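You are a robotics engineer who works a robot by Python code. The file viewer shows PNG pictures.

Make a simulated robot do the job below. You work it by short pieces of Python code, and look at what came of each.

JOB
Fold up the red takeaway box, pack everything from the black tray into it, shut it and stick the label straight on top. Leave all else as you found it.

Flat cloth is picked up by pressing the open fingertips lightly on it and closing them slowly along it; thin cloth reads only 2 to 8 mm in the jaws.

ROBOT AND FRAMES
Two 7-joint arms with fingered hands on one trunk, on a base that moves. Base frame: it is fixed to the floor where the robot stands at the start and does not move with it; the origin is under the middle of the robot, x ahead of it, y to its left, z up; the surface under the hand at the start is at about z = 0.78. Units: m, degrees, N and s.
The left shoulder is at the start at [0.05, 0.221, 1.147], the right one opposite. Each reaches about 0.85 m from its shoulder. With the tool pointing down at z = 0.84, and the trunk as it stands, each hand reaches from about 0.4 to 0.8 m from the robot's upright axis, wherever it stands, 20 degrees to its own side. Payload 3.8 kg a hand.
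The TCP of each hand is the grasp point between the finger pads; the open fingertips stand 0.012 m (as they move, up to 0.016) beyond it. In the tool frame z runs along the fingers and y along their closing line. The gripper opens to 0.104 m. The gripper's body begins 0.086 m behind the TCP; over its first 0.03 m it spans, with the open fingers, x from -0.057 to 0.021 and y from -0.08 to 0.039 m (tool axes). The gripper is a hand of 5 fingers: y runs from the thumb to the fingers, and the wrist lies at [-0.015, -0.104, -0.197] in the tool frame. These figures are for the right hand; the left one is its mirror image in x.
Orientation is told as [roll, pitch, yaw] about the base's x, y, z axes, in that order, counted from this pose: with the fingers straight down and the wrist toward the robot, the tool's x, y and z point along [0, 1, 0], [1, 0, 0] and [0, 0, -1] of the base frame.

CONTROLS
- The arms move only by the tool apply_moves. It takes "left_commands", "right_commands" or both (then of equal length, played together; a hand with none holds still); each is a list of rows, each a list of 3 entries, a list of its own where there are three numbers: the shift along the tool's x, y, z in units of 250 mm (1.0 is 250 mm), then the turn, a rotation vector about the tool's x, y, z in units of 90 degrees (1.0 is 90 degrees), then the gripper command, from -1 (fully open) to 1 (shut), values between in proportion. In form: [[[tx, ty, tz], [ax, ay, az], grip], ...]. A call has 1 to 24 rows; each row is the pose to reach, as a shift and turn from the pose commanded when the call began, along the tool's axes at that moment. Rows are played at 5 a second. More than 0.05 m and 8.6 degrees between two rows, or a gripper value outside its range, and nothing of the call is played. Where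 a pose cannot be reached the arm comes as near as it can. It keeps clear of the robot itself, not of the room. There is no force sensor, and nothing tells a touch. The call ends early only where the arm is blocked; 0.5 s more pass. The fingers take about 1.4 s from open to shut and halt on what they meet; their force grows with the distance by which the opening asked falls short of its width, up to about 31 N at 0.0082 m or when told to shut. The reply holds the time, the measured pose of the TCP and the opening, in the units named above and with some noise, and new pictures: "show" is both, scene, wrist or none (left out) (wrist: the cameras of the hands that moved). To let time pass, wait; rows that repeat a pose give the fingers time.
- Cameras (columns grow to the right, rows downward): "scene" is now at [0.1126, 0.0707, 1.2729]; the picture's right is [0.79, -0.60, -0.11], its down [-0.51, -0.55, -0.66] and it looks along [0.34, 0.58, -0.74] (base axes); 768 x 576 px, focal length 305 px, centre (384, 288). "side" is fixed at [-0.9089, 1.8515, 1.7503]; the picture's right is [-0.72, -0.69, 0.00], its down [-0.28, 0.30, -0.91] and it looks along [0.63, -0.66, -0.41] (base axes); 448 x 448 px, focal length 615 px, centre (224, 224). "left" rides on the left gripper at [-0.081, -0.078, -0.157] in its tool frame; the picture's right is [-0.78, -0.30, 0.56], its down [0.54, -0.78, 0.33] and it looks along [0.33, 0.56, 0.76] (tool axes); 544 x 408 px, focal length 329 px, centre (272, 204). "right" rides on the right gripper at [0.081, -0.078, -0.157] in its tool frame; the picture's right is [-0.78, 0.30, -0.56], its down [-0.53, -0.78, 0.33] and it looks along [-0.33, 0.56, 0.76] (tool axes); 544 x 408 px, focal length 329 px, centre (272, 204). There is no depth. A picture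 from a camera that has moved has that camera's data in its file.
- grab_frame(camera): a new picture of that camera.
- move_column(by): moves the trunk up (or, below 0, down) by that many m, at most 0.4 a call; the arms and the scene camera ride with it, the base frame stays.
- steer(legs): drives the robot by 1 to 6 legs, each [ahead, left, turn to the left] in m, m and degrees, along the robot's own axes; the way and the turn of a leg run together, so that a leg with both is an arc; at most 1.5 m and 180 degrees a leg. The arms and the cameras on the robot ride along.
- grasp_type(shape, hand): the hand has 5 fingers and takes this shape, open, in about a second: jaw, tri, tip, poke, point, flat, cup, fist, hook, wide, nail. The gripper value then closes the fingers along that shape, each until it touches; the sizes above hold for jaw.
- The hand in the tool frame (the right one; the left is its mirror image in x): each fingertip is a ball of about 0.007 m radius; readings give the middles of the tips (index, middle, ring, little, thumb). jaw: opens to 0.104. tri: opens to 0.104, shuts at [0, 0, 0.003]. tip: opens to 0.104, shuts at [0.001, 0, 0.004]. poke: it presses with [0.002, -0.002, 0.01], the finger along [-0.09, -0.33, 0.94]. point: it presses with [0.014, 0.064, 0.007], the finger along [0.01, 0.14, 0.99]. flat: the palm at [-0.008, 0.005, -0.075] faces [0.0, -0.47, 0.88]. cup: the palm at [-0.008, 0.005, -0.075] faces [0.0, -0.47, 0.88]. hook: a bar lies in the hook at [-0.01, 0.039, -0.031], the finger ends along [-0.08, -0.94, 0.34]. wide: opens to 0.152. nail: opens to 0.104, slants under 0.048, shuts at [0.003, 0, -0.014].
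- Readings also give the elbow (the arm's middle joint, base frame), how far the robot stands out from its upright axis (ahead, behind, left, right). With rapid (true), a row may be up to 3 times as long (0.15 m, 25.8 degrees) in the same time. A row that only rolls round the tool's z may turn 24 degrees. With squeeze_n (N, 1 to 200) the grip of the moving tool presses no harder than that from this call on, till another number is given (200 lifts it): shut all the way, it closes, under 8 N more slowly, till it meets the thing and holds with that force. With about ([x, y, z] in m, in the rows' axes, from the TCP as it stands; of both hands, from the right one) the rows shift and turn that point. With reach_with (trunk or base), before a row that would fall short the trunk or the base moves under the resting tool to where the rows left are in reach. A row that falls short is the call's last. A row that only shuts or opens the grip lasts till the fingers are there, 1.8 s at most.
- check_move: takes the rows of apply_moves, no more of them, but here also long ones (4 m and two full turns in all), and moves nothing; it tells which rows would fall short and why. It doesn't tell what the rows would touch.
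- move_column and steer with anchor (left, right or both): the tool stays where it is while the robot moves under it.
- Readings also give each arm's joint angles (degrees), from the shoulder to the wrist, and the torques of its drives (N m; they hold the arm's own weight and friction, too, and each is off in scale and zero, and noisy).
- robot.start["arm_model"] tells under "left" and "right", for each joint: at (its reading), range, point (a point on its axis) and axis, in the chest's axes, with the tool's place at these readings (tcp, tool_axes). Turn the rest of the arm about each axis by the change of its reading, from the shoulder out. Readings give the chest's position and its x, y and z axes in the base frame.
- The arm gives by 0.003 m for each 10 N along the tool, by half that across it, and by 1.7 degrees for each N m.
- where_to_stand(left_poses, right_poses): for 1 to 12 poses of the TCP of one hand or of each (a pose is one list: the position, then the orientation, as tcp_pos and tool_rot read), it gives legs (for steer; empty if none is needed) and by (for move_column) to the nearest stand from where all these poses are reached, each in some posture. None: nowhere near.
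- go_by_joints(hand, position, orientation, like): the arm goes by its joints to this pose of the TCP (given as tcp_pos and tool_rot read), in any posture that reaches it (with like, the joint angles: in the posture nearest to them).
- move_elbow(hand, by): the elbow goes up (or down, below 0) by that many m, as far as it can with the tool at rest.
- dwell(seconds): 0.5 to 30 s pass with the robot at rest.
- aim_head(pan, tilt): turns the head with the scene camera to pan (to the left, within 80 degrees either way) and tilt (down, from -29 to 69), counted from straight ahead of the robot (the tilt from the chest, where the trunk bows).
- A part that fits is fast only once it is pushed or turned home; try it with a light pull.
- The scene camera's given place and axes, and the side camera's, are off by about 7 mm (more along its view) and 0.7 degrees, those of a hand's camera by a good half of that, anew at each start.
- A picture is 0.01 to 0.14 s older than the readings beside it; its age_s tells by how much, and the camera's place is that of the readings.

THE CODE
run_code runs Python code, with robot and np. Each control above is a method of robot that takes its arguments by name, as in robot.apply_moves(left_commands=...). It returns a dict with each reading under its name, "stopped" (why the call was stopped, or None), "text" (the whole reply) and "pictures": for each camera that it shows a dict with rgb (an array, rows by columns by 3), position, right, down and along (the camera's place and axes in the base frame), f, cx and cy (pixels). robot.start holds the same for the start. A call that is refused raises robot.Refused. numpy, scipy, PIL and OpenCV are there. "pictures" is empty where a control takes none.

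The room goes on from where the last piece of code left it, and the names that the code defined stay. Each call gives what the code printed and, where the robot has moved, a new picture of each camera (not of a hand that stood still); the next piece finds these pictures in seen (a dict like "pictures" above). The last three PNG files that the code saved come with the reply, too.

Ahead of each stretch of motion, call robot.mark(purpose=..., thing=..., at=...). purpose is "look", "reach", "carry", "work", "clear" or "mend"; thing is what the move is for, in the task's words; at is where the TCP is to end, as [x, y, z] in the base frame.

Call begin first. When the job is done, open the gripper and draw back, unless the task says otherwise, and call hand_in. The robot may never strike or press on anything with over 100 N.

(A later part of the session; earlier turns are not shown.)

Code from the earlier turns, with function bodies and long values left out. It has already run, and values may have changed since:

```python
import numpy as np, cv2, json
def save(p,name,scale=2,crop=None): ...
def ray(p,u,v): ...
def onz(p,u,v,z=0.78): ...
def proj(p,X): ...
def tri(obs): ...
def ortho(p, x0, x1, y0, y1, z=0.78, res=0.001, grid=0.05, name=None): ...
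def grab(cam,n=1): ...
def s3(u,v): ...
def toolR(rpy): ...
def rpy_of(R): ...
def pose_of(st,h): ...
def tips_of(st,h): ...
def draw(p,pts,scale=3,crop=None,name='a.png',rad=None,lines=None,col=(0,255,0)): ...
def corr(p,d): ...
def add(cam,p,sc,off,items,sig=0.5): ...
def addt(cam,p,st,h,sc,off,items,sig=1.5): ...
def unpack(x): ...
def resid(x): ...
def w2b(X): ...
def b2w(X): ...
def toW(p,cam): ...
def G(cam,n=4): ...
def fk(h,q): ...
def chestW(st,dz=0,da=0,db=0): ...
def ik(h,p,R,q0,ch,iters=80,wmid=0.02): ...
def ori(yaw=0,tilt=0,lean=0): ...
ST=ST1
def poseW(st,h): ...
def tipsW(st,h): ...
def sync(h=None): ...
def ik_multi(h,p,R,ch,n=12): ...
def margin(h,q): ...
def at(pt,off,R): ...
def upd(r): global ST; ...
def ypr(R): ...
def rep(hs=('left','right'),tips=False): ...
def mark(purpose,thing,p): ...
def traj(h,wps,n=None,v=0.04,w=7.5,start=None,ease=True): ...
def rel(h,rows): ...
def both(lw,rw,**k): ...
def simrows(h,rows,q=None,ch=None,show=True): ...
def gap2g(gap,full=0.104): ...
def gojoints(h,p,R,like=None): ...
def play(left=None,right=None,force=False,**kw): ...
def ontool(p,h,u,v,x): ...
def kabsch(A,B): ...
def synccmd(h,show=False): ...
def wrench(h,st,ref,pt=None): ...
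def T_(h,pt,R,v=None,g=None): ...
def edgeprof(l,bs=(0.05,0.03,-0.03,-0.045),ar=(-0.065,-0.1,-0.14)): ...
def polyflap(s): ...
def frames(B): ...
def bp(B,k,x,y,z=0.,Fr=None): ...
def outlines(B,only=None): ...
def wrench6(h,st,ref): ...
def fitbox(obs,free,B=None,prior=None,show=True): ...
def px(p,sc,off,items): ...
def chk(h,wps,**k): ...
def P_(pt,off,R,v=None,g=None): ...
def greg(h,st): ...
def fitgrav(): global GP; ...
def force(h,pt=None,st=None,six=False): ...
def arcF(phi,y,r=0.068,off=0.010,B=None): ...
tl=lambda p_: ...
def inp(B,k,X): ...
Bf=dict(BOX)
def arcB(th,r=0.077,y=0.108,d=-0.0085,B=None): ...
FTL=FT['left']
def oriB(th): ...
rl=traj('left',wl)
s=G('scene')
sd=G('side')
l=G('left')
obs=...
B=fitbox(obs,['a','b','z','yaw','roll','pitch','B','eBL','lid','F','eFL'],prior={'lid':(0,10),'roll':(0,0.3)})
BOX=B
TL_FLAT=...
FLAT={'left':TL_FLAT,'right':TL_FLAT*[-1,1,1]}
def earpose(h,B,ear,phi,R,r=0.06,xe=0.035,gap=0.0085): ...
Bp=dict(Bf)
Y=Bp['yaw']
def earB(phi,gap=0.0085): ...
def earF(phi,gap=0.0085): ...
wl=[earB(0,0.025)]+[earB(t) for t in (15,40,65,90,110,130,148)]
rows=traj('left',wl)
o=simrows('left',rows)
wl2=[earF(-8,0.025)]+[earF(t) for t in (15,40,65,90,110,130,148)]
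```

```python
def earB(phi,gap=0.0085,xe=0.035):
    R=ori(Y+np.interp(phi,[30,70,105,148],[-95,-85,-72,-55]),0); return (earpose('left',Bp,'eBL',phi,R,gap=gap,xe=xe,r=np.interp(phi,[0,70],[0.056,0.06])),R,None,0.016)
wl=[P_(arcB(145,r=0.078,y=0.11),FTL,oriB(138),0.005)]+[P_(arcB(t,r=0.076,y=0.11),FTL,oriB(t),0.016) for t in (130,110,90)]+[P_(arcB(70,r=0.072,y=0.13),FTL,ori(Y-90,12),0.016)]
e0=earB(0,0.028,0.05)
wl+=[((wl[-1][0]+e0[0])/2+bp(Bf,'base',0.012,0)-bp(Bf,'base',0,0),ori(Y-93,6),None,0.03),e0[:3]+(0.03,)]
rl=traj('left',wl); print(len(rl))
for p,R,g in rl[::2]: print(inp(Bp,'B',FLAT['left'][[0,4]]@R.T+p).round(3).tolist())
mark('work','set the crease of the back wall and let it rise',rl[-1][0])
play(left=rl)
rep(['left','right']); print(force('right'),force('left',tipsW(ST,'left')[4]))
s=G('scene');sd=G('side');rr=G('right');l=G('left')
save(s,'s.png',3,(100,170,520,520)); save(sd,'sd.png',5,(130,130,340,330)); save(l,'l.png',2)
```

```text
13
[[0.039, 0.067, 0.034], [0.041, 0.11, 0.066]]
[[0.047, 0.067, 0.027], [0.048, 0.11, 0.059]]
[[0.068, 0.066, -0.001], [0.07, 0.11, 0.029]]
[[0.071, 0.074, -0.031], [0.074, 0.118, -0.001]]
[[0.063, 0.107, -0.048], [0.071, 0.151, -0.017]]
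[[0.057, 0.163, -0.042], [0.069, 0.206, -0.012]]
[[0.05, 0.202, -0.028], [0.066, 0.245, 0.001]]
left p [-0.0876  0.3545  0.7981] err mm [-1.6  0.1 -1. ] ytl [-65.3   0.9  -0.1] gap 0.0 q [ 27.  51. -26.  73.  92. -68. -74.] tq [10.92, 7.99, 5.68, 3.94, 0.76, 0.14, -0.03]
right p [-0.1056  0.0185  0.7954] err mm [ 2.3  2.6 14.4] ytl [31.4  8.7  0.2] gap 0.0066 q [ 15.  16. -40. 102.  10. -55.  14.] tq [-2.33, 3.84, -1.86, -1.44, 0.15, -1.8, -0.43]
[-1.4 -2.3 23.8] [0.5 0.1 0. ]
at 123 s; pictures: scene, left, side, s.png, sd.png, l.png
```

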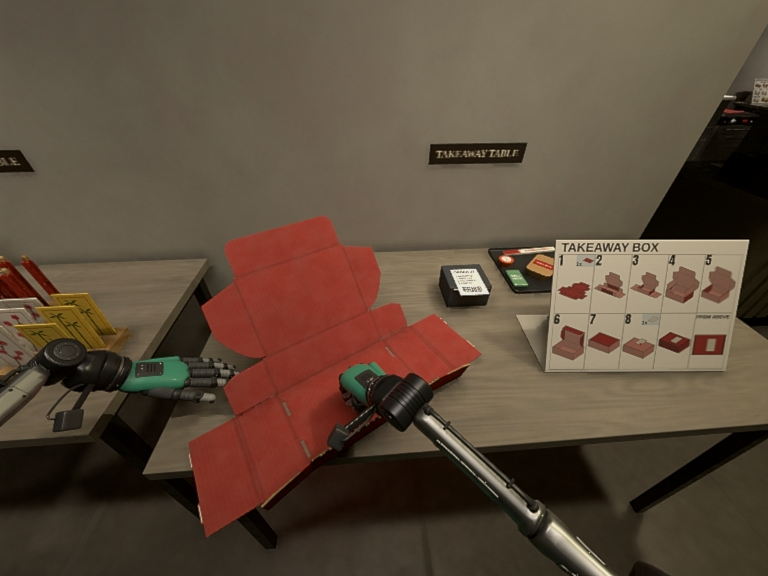

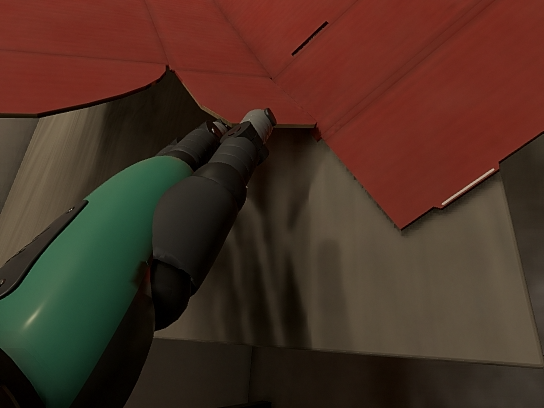

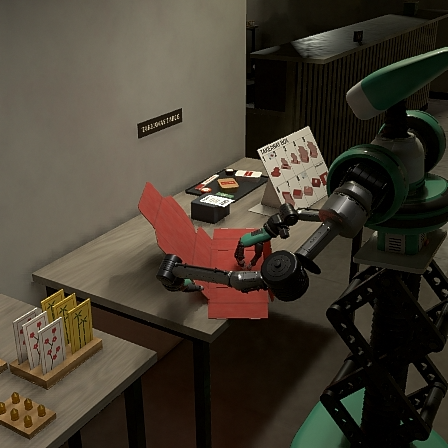

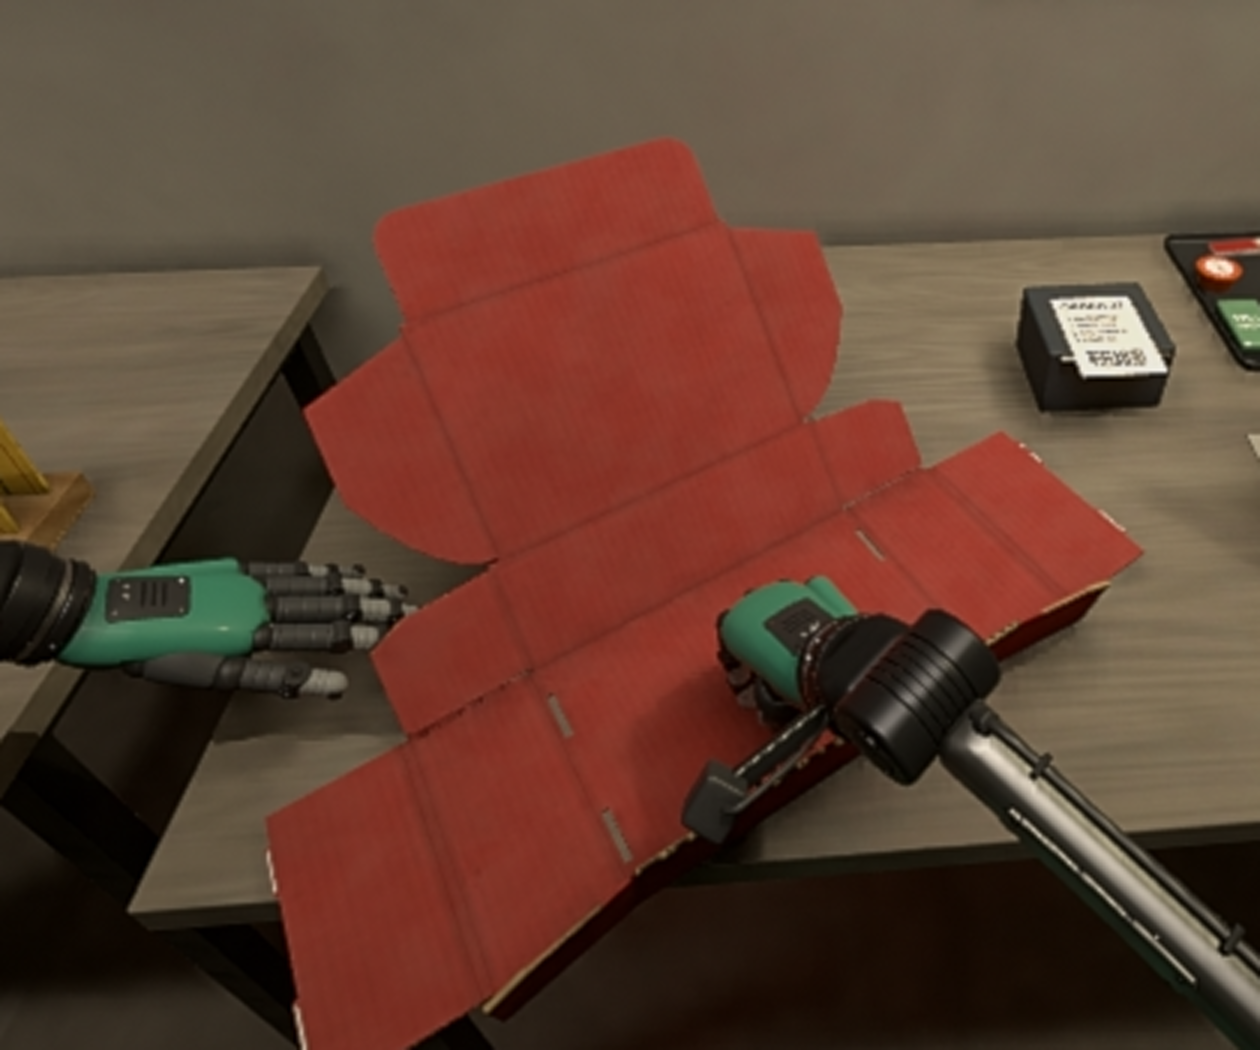

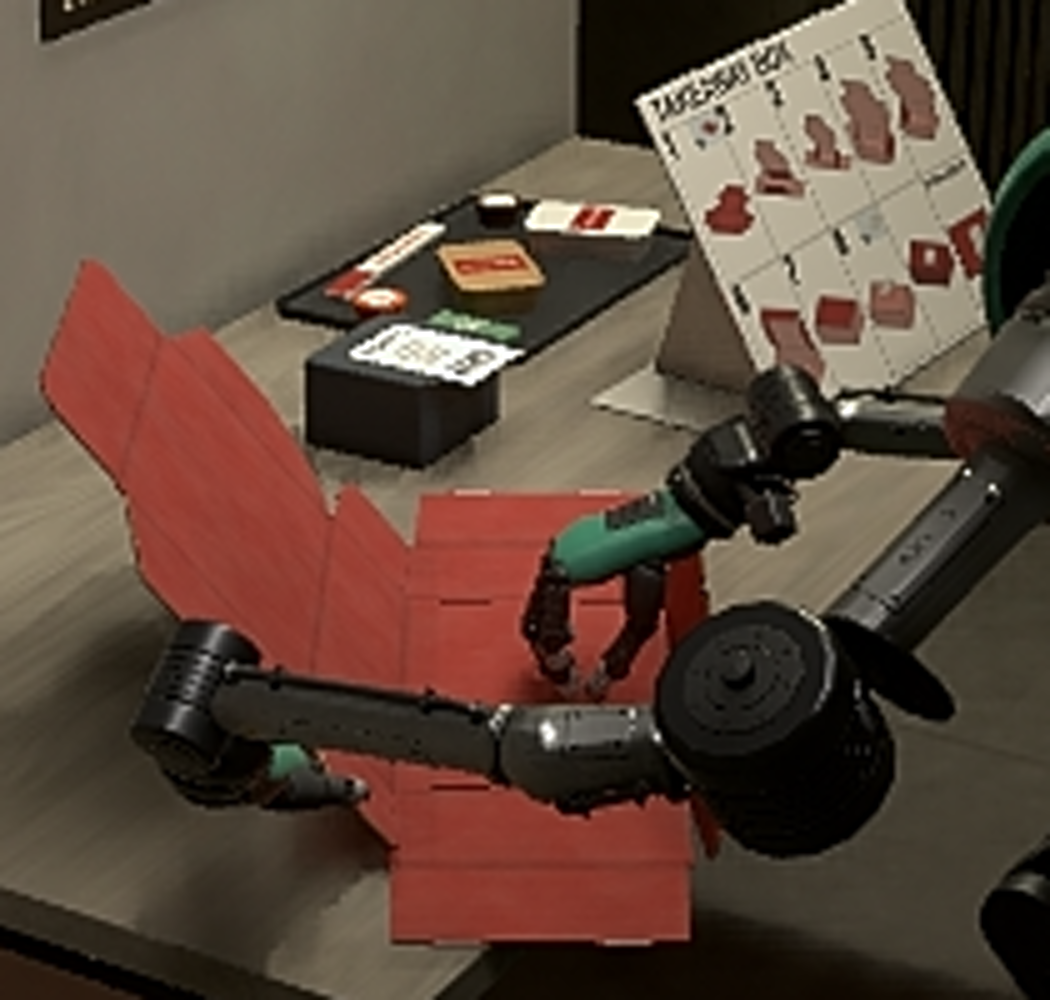

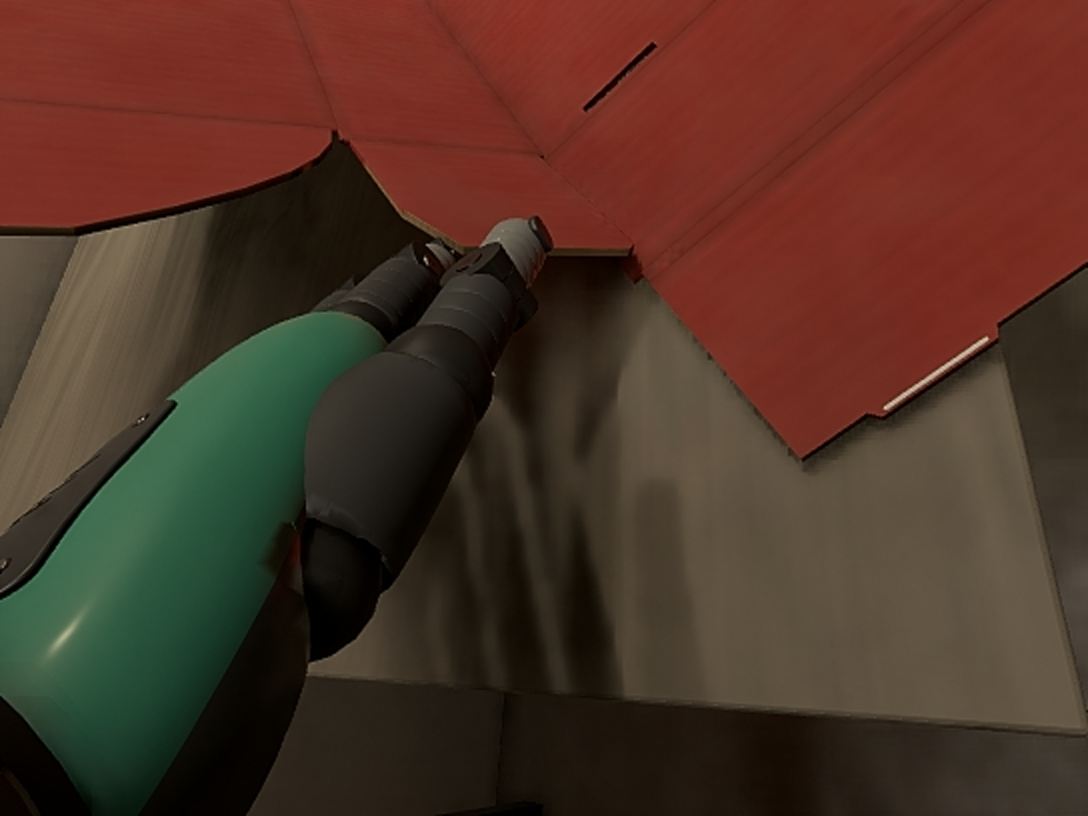

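```python
obs=px(s,3,(100,170),[('IL',.0853,.0807,266,818),('fL',.1465,.073,305,411),('fR',.1465,-.073,815,232),('IR',.0853,-.0807,1002,432),('IR',-.0853,-.0807,1144,552),('base',.049,.1314,560,715),('base',-.049,.1314,617,836),('base',.049,-.1314,870,545),('eBL',.0656,.087,371,653),('eBR',.0656,-.087,899,402),('eFL',-.0637,.087,486,1009),('F',-.082,.135,638,872),('eFR',-.0637,-.087,1109,585),('lid',.002,.127,497,559),('lid',.181,.125,405,328),('lid',.181,-.125,722,222)])
obs+=px(sd,5,(130,130),[('IL',.0853,.0807,389,940),('IL',-.0853,.0807,688,940),('IR',.0853,-.0807,421,493),('fR',.1465,-.073,204,326)])
obs+=px(l,2,(0,0),[('base',.049,.1314,620,77),('IL',.0853,.0807,803,457),('base',.0939,.1364,543,157),('lid',.002,.127,333,131),('eBL',.003,.087,633,249)])
BOX.update(B=55,z=0.783,pitch=0,lid=0)
B=fitbox(obs,['a','b','z','yaw','roll','pitch','B','eBL','SL','SR','lid','F','eFL','eFR','eBR'],prior={'lid':(0,10),'SR':(1,2),'SL':(0,2),'eBR':(0,5),'eFR':(-8,4)})
BOX=B
draw(s,[],3,(100,170,520,520),'s.png',lines=outlines(B))
print(inp(B,'eBL',tipsW(ST,'left')).round(4)); print(inp(B,'base',tipsW(ST,'right')).round(4))
```

```text
{'a': -0.0728, 'b': 0.0209, 'z': 0.782, 'yaw': 30.2758, 'roll': 0.2801, 'pitch': -0.0262, 'B': 51.1756, 'eBL': 6.7141, 'SL': 0.0381, 'SR': 1.5873, 'lid': 0.5996, 'F': 77.7572, 'eFL': -7.4879, 'eFR': -5.5369, 'eBR': -1.1022} res 2.0 [ 0.   1.   0.3 -0.7 -0.1  0.4  0.7  0.1  1.   0.4  0.3  0.3  0.6  0.6  0.4  0.4 -0.5 -0.3  0.1 -0.2 -0.6  0.3 -0.4 -0.   0.8 -0.4  0.8 -0.1 -0.4 -2.   0.3 -0.7  1.7
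  0.4  1.3  0.2  0.4  0.1 -0.3  0.9 -0.7  0.3  0.1 -0.8 -1.2  1.9 -1.   0.1  1.4  0.4  0.1  0.3  0.  -0.2  0.6]
[[ 0.0584  0.0656 -0.0141]
 [ 0.0681  0.0514 -0.0341]
 [ 0.0857  0.0543 -0.0493]
 [ 0.1111  0.073  -0.0619]
 [ 0.0602  0.1117  0.0131]]
[[-0.0194  0.0209  0.0117]
 [-0.0182  0.0031  0.0111]
 [-0.0185 -0.0128  0.015 ]
 [-0.0183 -0.0264  0.0273]
 [-0.0369  0.0143  0.0104]]
at 123 s; pictures: s.png
```

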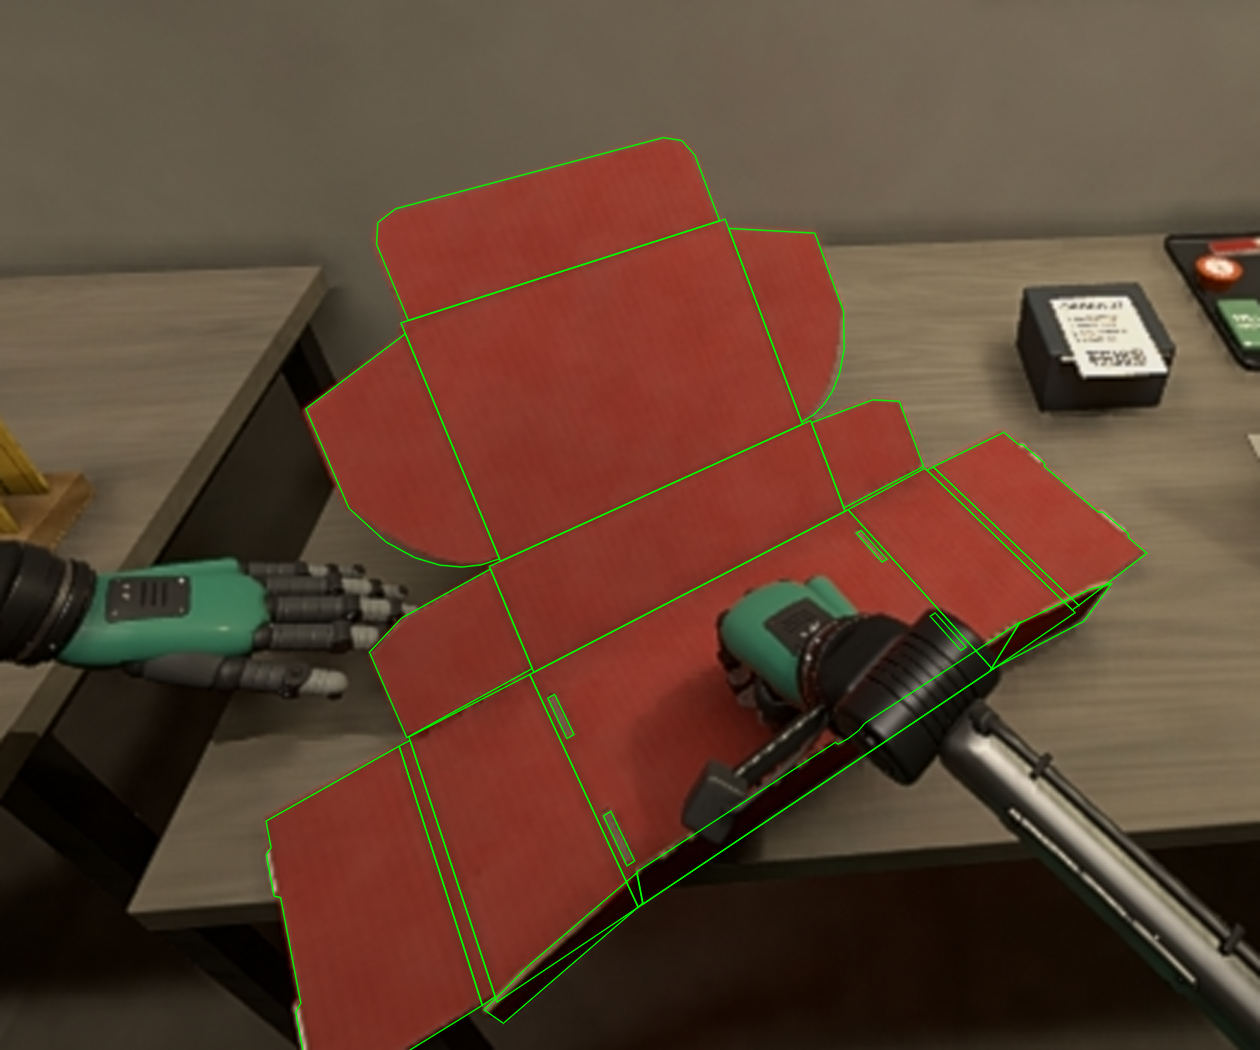

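```python
Bp=dict(BOX); Bp.update(roll=0,pitch=0,z=0.7818); Y=Bp['yaw']
def earB(phi,gap=0.0085):
    B2=dict(Bp); B2['B']=np.interp(phi,[10,35,60,90,150],[54,60,58,52,46])
    R=ori(Y+np.interp(phi,[30,70,105,155],[-95,-85,-74,-58]),0)
    return (earpose('left',B2,'eBL',phi,R,gap=gap,xe=np.interp(phi,[10,40,70,110,150],[0.062,0.048,0.034,0.026,0.022]),r=np.interp(phi,[0,70],[0.054,0.062])),R,None,0.014)
wl=[earB(t) for t in (20,40,65,90,110,130,145,156)]
for w in wl: print(inp(Bp,'base',w[0]+FLAT['left']@w[1].T).round(3).tolist())
rl=traj('left',wl); print(len(rl))
mark('work','fold in the back left ear of the box',rl[-1][0])
play(left=rl)
rep(['left','right']); print(force('right'),force('left',tipsW(ST,'left')[1]))
s=G('scene');sd=G('side');l=G('left');rr=G('right')
save(s,'s.png',3,(100,170,520,520)); save(rr,'rr.png',2); save(l,'l.png',2)
```

```text
[[0.105, 0.208, 0.051], [0.128, 0.197, 0.045], [0.15, 0.202, 0.05], [0.174, 0.222, 0.063], [0.08, 0.25, 0.073]]
[[0.073, 0.203, 0.059], [0.097, 0.193, 0.053], [0.119, 0.198, 0.057], [0.142, 0.219, 0.071], [0.047, 0.244, 0.081]]
[[0.045, 0.179, 0.064], [0.069, 0.171, 0.058], [0.091, 0.18, 0.063], [0.111, 0.203, 0.077], [0.014, 0.217, 0.086]]
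[[0.036, 0.148, 0.068], [0.062, 0.144, 0.062], [0.082, 0.154, 0.066], [0.099, 0.18, 0.08], [0.001, 0.182, 0.09]]
[[0.036, 0.124, 0.065], [0.062, 0.122, 0.059], [0.081, 0.135, 0.064], [0.095, 0.162, 0.078], [-0.003, 0.153, 0.087]]
[[0.043, 0.101, 0.059], [0.069, 0.102, 0.053], [0.086, 0.117, 0.058], [0.097, 0.146, 0.072], [0.001, 0.125, 0.081]]
[[0.051, 0.086, 0.052], [0.077, 0.089, 0.046], [0.093, 0.106, 0.05], [0.101, 0.135, 0.064], [0.007, 0.107, 0.073]]
[[0.058, 0.077, 0.045], [0.084, 0.082, 0.039], [0.099, 0.099, 0.043], [0.105, 0.129, 0.057], [0.013, 0.096, 0.067]]
19
left p [-0.1424  0.1731  0.8011] err mm [-1.9  0.4 -0.5] ytl [-28.2   0.2  -0.7] gap 0.0963 q [  9.  47. -31. 115.  36. -55.  12.] tq [7.6, 4.18, 4.95, 5.2, -0.05, 0.81, -0.08]
right p [-0.1053  0.0186  0.7963] err mm [ 2.6  2.7 15.3] ytl [31.1  9.   0.3] gap 0.0072 q [ 15.  16. -40. 102.  10. -55.  14.] tq [-3.32, 4.95, -2.36, -1.39, 0.31, -2.32, -0.48]
[ 1.9 -0.3 22.9] [-1.5  0.8  1.1]
at 128 s; pictures: scene, left, side, s.png, rr.png, l.png
```

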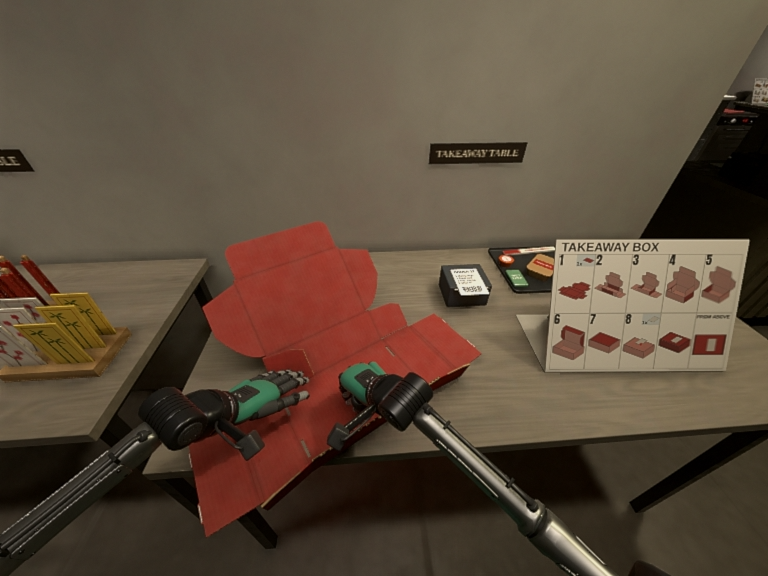

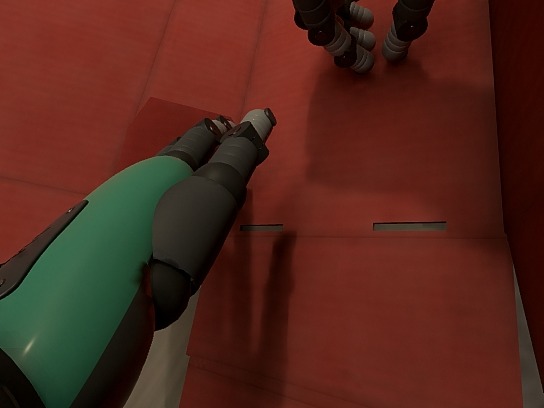

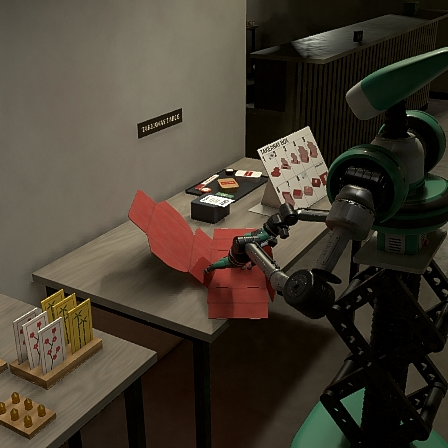

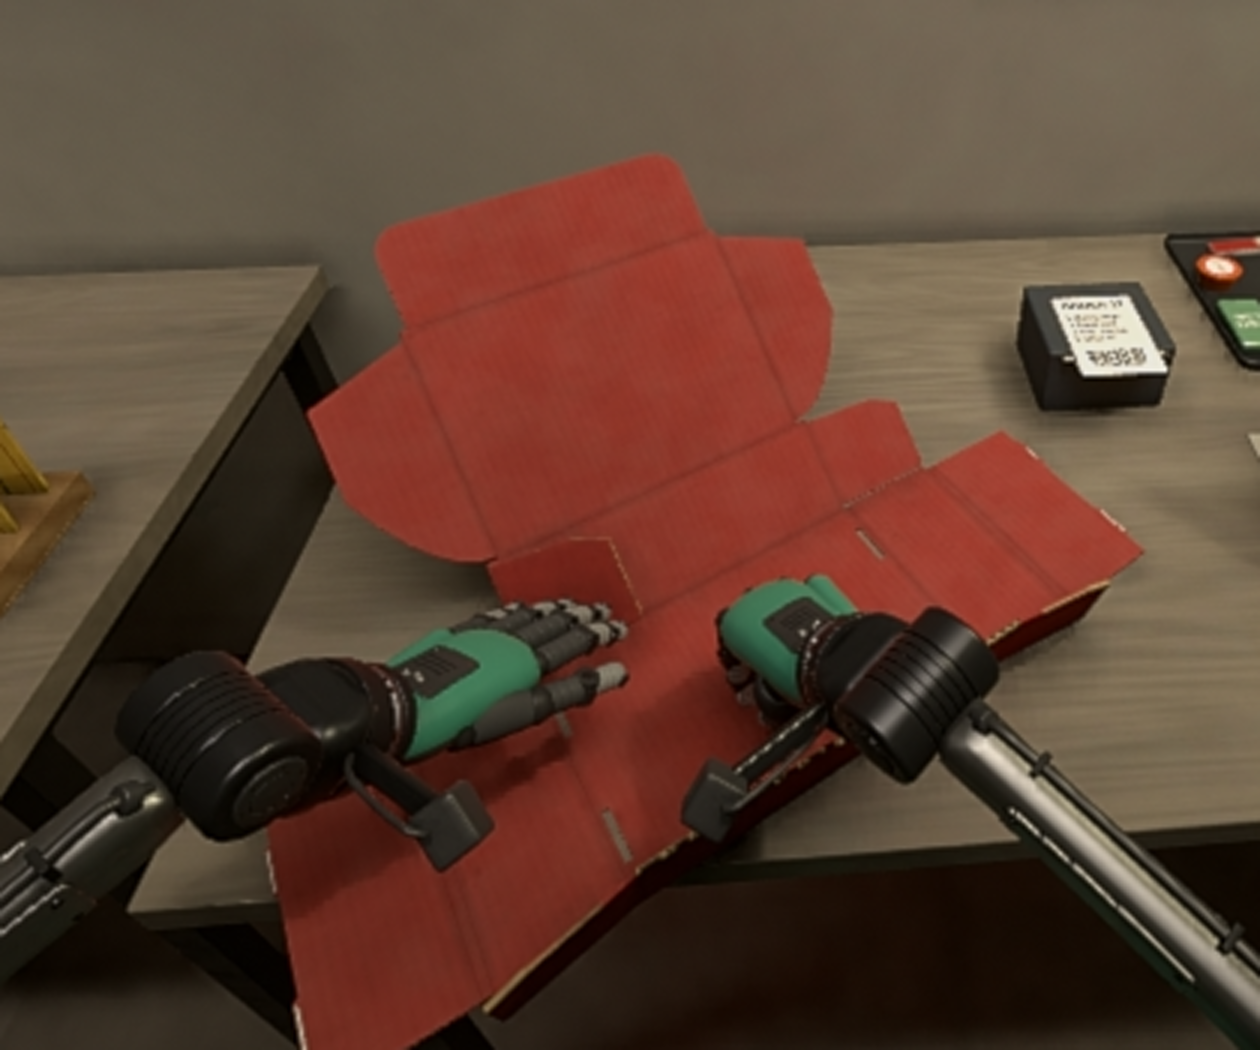

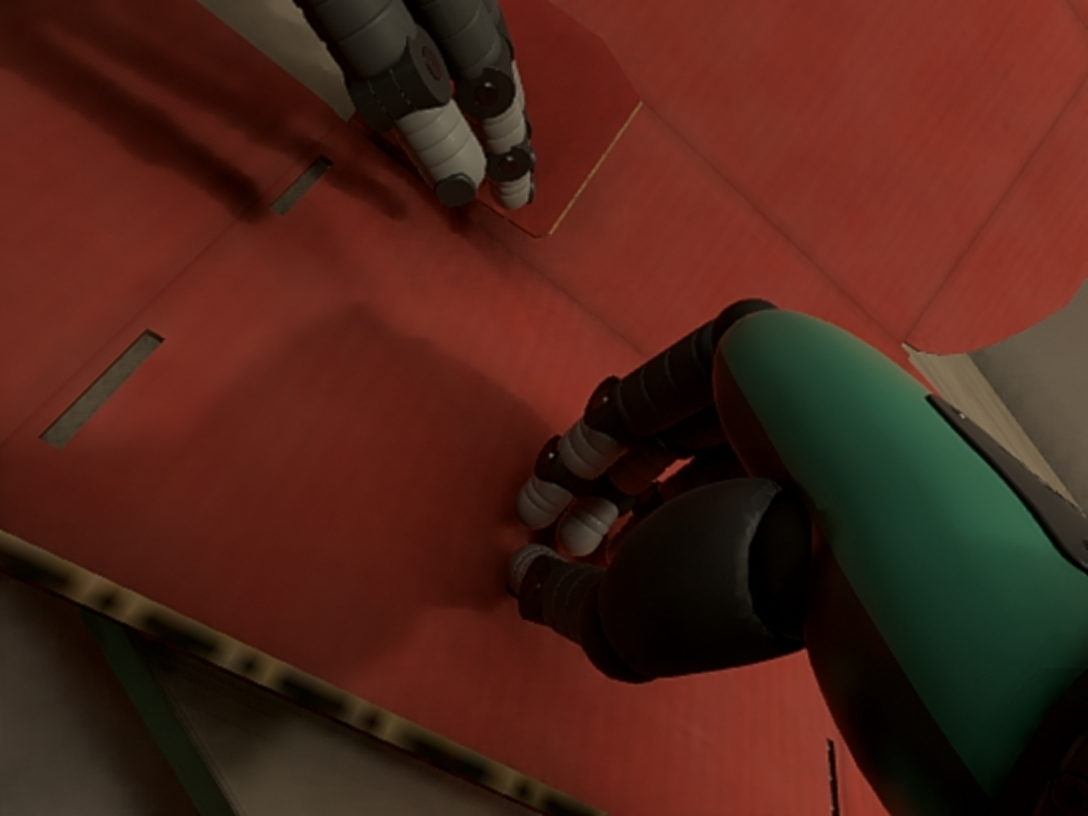

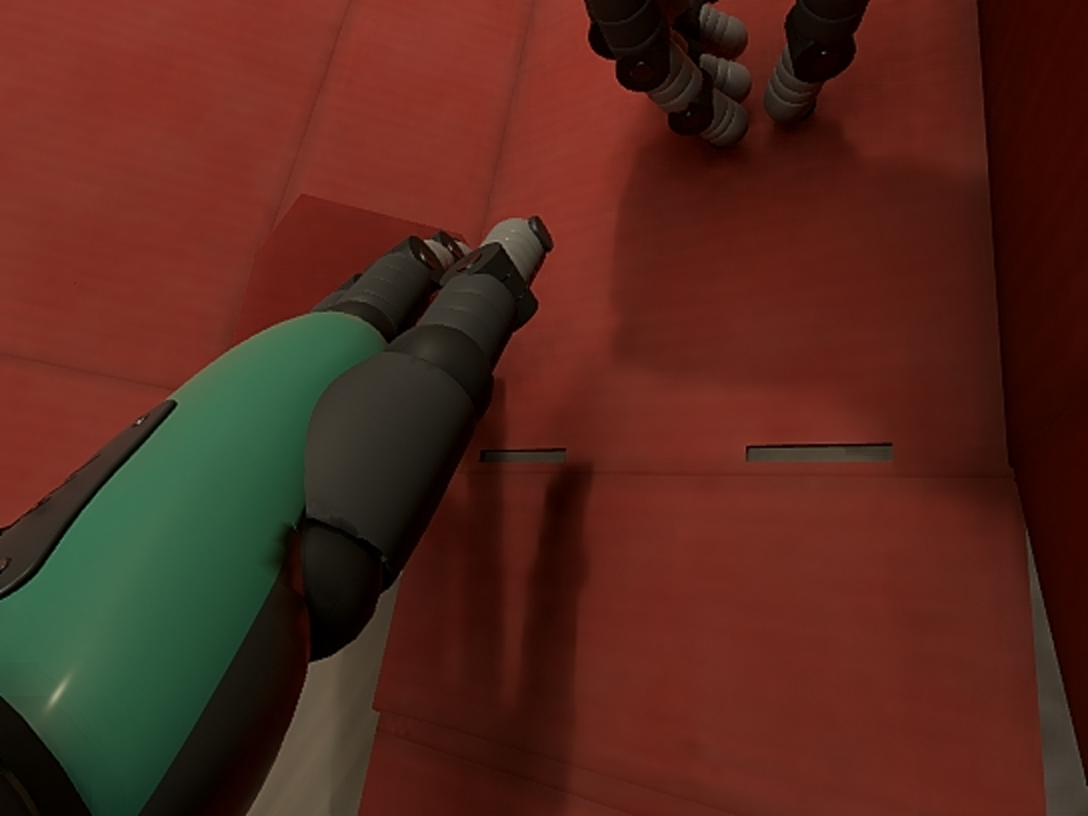

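```python
obs=px(s,3,(100,170),[('IL',.0853,.0807,266,818),('fL',.1465,.073,308,413),('fR',.1465,-.073,804,239),('IR',.0853,-.0807,1002,432),('IR',-.0853,-.0807,1144,552),('base',.049,-.1314,870,545),('base',-.049,.1314,617,836),('eBL',.0656,.087,610,539),('eBL',.006,.087,641,611),('lid',.002,.127,497,557),('lid',.181,.125,405,332),('lid',.181,-.125,712,233)])
obs+=px(rr,2,(0,0),[('eBL',.0656,.087,642,102),('eBL',.006,.087,550,235),('base',.049,.1314,301,185),('base',-.049,.1314,102,388),('lid',.002,-.127,905,345)])
obs+=px(l,2,(0,0),[('eBL',.0656,.087,302,194),('base',-.049,.1314,820,452)])
BOX.update(B=48,eBL=150)
B=fitbox(obs,['a','b','z','yaw','B','eBL','lid'],prior={'lid':(0,3)})
BOX=B
print(inp(B,'eBL',tipsW(ST,'left')).round(4))
```

```text
{'a': -0.0721, 'b': 0.0211, 'z': 0.7811, 'yaw': 30.3017, 'B': 44.779, 'eBL': 155.5657, 'lid': -0.5209} res 1.4 
[[ 0.0059  0.0751 -0.0292]
 [ 0.0195  0.0628 -0.01  ]
 [ 0.0331  0.043  -0.0109]
 [ 0.0476  0.0171 -0.0273]
 [-0.0098  0.0771 -0.0803]]
at 128 s; pictures: none, as the robot has not moved
```

```python
Bp=dict(BOX); Bp.update(roll=0,pitch=0,z=0.7815); Y=Bp['yaw']
FMl=FLAT['left'][1]
def M_(h,x,y,z,psi,tilt,v,lean=0,B=None,off=None,g=None):
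    B=B or Bp; R=ori(B['yaw']+psi,tilt,lean); return P_(bp(B,'base',x,y,z),FLAT[h][1] if off is None else off,R,v,g)
def earF(phi,gap=0.0085,v=0.014):
    B2=dict(Bp); B2['F']=np.interp(phi,[-8,25,60,90,150],[78,90,86,82,76])
    R=ori(Y+np.interp(phi,[0,70,105,156],[-98,-100,-105,-118]),-6)
    return (earpose('left',B2,'eFL',phi,R,gap=gap,xe=np.interp(phi,[0,70,110,150],[0.045,0.035,0.022,0.018]),r=np.interp(phi,[0,70,140],[0.060,0.058,0.068])),R,None,v)
e0=earF(-8,0.02,0.025)
wl=[M_('left',0.05,0.135,0.05,-68,0,0.02),M_('left',0.01,0.20,0.052,-80,-2,0.04),M_('left',-0.06,0.25,0.05,-92,-4,0.04),M_('left',-0.16,0.25,0.045,-98,-6,0.04),e0]
print(inp(Bp,'base',e0[0]+FLAT['left']@e0[1].T).round(3).tolist())
rl=traj('left',wl); print(len(rl)); simrows('left',rl)
mark('reach','front left ear of the box',rl[-1][0])
play(left=rl)
rep(['left','right']); print(force('right'),force('left',tipsW(ST,'left')[1]))
s=G('scene');sd=G('side');l=G('left');rr=G('right')
save(s,'s.png',3,(100,170,520,576)); save(rr,'rr.png',2); save(l,'l.png',2)
```

```text
[[-0.203, 0.196, 0.034], [-0.18, 0.184, 0.027], [-0.158, 0.187, 0.033], [-0.133, 0.205, 0.049], [-0.225, 0.237, 0.06]]
14
left 14 rows worst [0.    0.005] margin 2 q [  3.  87. -54. 141.  44. -31.  -5.] elbow [-0.53  0.51  1.18]
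left p [-0.3726  0.1857  0.8027] err mm [-1.1  1.8  1.7] ytl [-68.   -5.5  -0.2] gap 0.0963 q [-57. 139.  -3. 141. 142.  25. -72.] tq [7.56, 1.88, 1.63, 2.76, -0.27, 0.07, -0.02]
right p [-0.1055  0.0185  0.7964] err mm [ 2.4  2.6 15.4] ytl [31.1  9.   0.3] gap 0.0065 q [ 15.  16. -40. 102.  10. -56.  14.] tq [-3.4, 5.28, -2.61, -1.77, 0.39, -2.07, -0.5]
[ 0.1 -2.2 24.7] [0.5 0.5 0.3]
at 131 s; pictures: scene, left, side, s.png, rr.png, l.png
```

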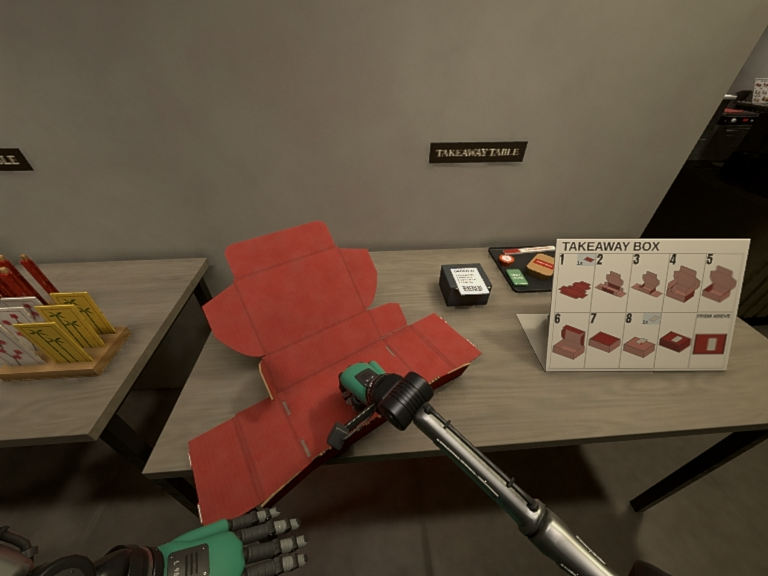

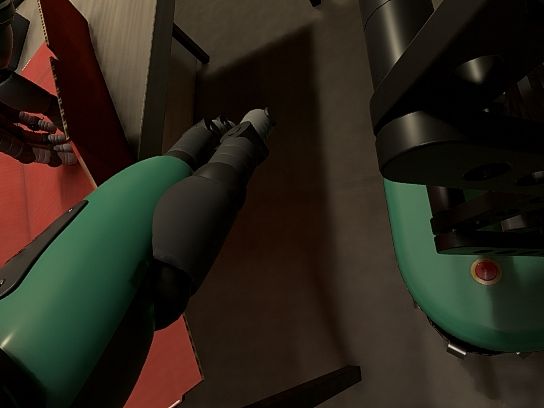

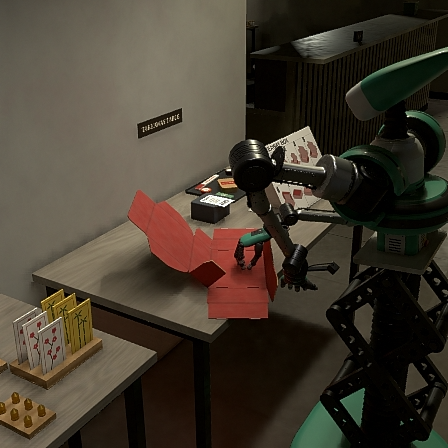

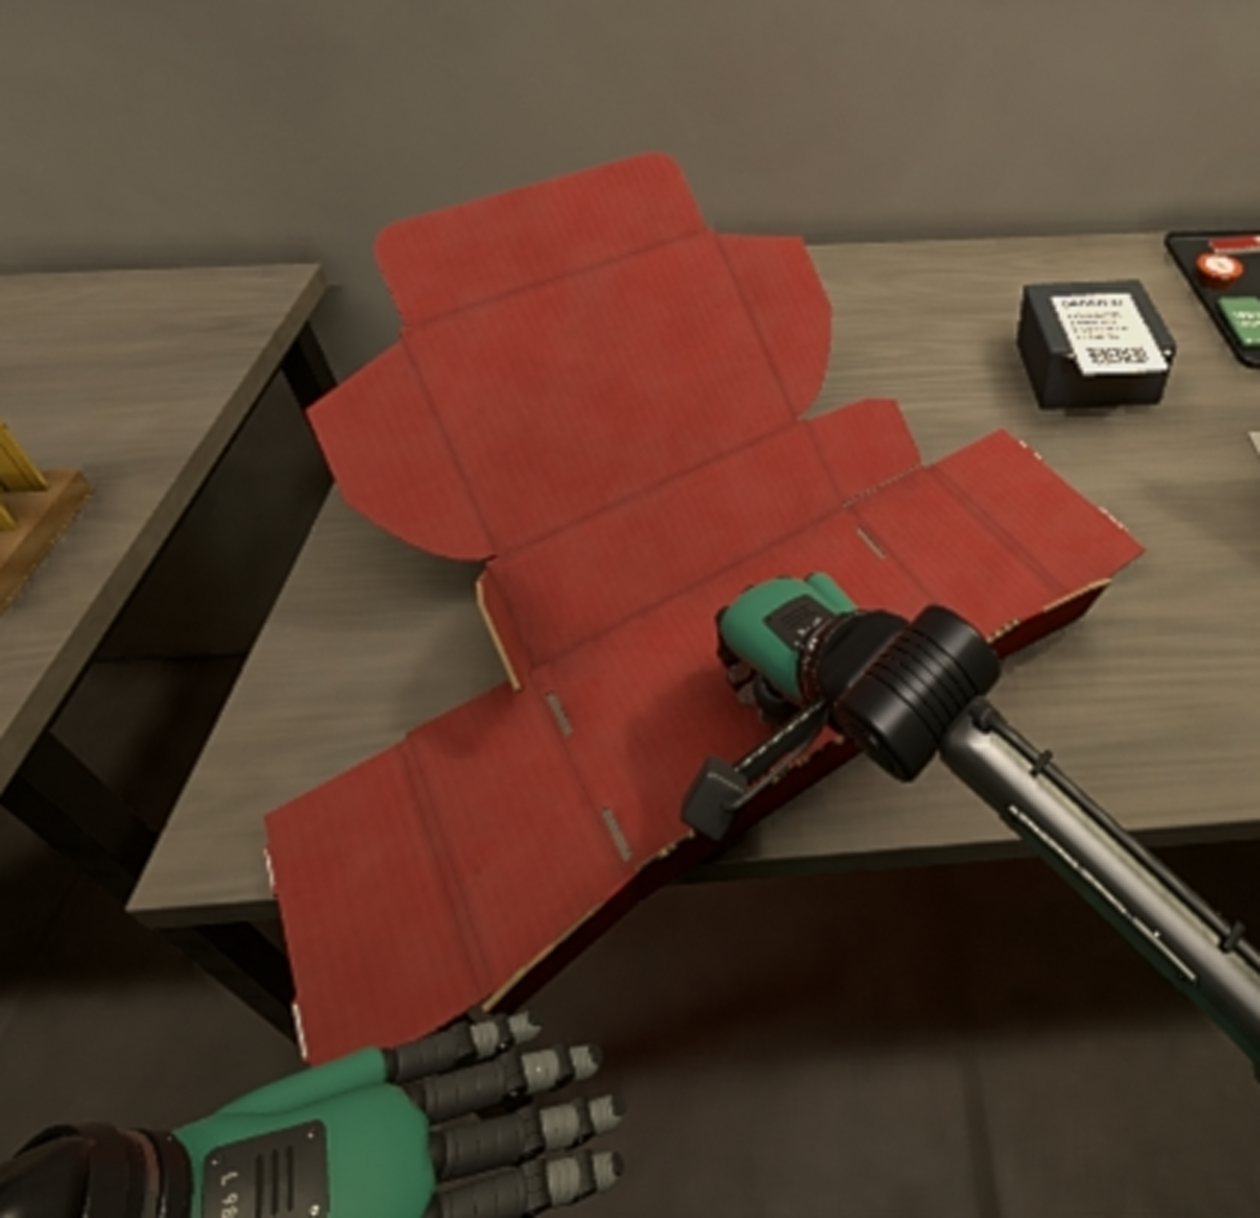

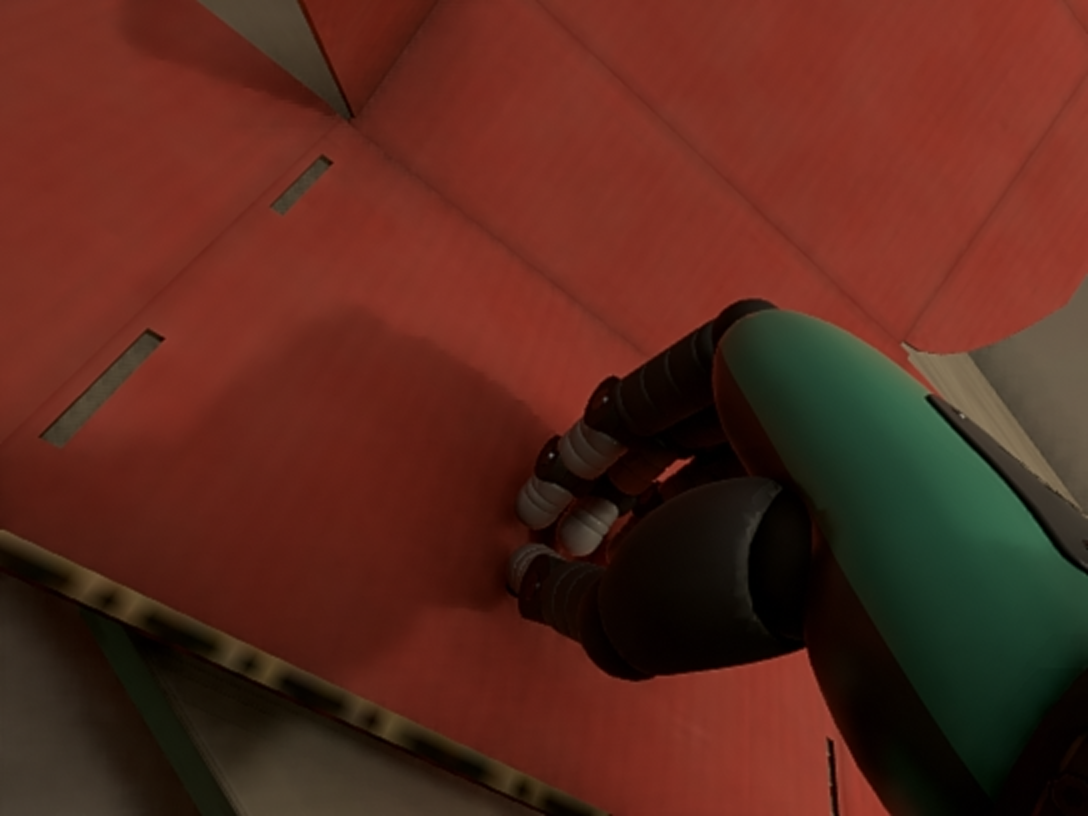

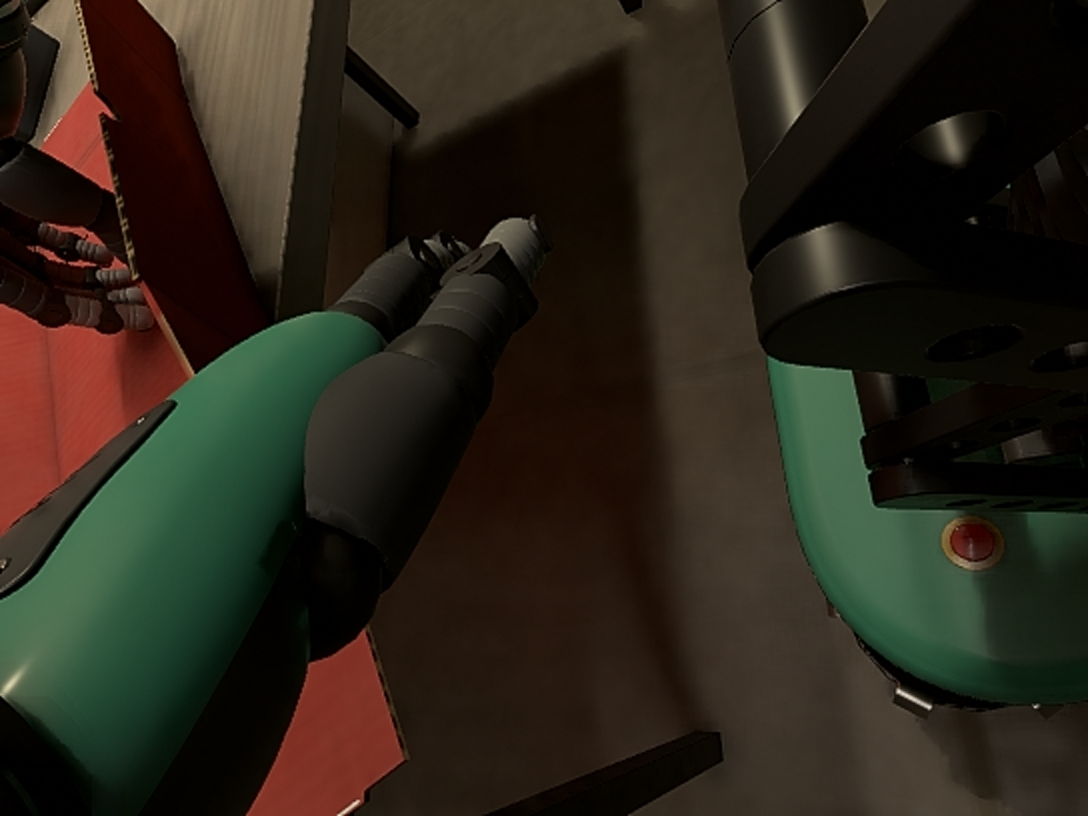

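```python
obs=px(s,3,(100,170),[('IL',.0853,.0807,264,817),('fL',.1465,.073,307,411),('fR',.1465,-.073,803,238),('IR',.0853,-.0807,1003,430),('IR',-.0853,-.0807,1146,549),('base',.049,-.1314,872,543),('base',-.049,.1314,617,835),('eBL',.0656,.087,478,592),('eBL',.006,.087,517,688),('lid',.002,.127,497,556),('eFL',-.0637,.087,486,1007),('F',-.082,.135,638,871)])
obs+=px(rr,2,(0,0),[('eBL',.003,.0,352,118),('base',.049,.1314,301,185),('base',-.049,.1314,102,388),('lid',.002,-.127,905,345)])
obs+=px(l,2,(0,0),[('F',-.082,.135,134,278),('F',-.082,.0105,102,117),('F',-.082,-.0105,95,87),('IL',-.0853,.0807,405,759)])
BOX.update(eBL=85)
B=fitbox(obs,['a','b','z','yaw','B','eBL','F','eFL'])
BOX=B
wl=[earF(t) for t in (15,40,65,90,110,130,145,156)]
for w in wl: print(inp(Bp,'base',w[0]+FLAT['left']@w[1].T).round(3).tolist())
rl=traj('left',wl); print(len(rl))
c=robot.check_move(left_commands=rel('left',rl[:24])); print(c['text']); print(c.keys())
o=simrows('left',rl); print([q.round(0).tolist() for q,p in o[::3]])
```

```text
{'a': -0.0728, 'b': 0.0206, 'z': 0.7822, 'yaw': 30.1629, 'B': 43.4495, 'eBL': 79.5265, 'F': 77.7107, 'eFL': -7.7478} res 3.1 [ 0.5  0.2  1.3 -0.5 -0.6  0.7  0.8 -0.   0.9  0.8  0.1  0.2  0.6  0.1  0.7  2.2  0.2 -0.4  0.5 -0.4 -0.7  0.4 -0.4 -0.5  1.2 -1.9  1.3 -1.2 -0.9 -0.  -0.7 -0.5 -0.
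 -0.3 -0.1 -1.5  1.4  3.1  0.1 -1.4]
[[-0.15, 0.218, 0.048], [-0.128, 0.206, 0.041], [-0.105, 0.209, 0.046], [-0.08, 0.226, 0.062], [-0.173, 0.259, 0.074]]
[[-0.096, 0.208, 0.047], [-0.074, 0.196, 0.04], [-0.051, 0.198, 0.045], [-0.026, 0.215, 0.061], [-0.118, 0.249, 0.073]]
[[-0.071, 0.187, 0.046], [-0.049, 0.174, 0.039], [-0.026, 0.177, 0.045], [-0.001, 0.193, 0.061], [-0.093, 0.228, 0.072]]
[[-0.057, 0.157, 0.044], [-0.036, 0.144, 0.037], [-0.013, 0.145, 0.042], [0.013, 0.16, 0.058], [-0.076, 0.2, 0.07]]
[[-0.054, 0.136, 0.04], [-0.034, 0.121, 0.033], [-0.011, 0.121, 0.038], [0.016, 0.135, 0.054], [-0.071, 0.18, 0.065]]
[[-0.06, 0.116, 0.038], [-0.041, 0.099, 0.031], [-0.018, 0.097, 0.037], [0.01, 0.108, 0.053], [-0.073, 0.161, 0.064]]
[[-0.067, 0.104, 0.036], [-0.05, 0.086, 0.029], [-0.027, 0.082, 0.034], [0.001, 0.091, 0.051], [-0.077, 0.15, 0.062]]
[[-0.074, 0.098, 0.034], [-0.057, 0.079, 0.027], [-0.035, 0.074, 0.033], [-0.006, 0.082, 0.049], [-0.081, 0.144, 0.06]]
20
every row is in reach
left fingertips at the last pose, as now bent (base frame): [[0.198, 0.539, 0.818], [0.222, 0.539, 0.808], [0.242, 0.549, 0.817], [0.258, 0.575, 0.832], [0.161, 0.568, 0.844]]
dict_keys(['stopped', 'text', 'every row is in reach', 'left fingertips at the last pose, as now bent (base frame)', 'pictures'])
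left 20 rows worst [0.064 6.658] margin 2 q [-64. 137.  33. 104. 139. -23. -75.] elbow [-0.33  0.41  1.28]
[[-56.0, 139.0, -3.0, 141.0, 143.0, 23.0, -72.0], [-47.0, 134.0, -9.0, 138.0, 132.0, 13.0, -64.0], [-44.0, 128.0, -7.0, 132.0, 118.0, 3.0, -52.0], [-48.0, 116.0, 5.0, 125.0, 106.0, -12.0, -44.0], [-59.0, 119.0, 19.0, 118.0, 113.0, -16.0, -49.0], [-64.0, 127.0, 27.0, 111.0, 127.0, -18.0, -61.0], [-64.0, 136.0, 32.0, 105.0, 138.0, -22.0, -73.0]]
at 131 s; pictures: scene, side
```

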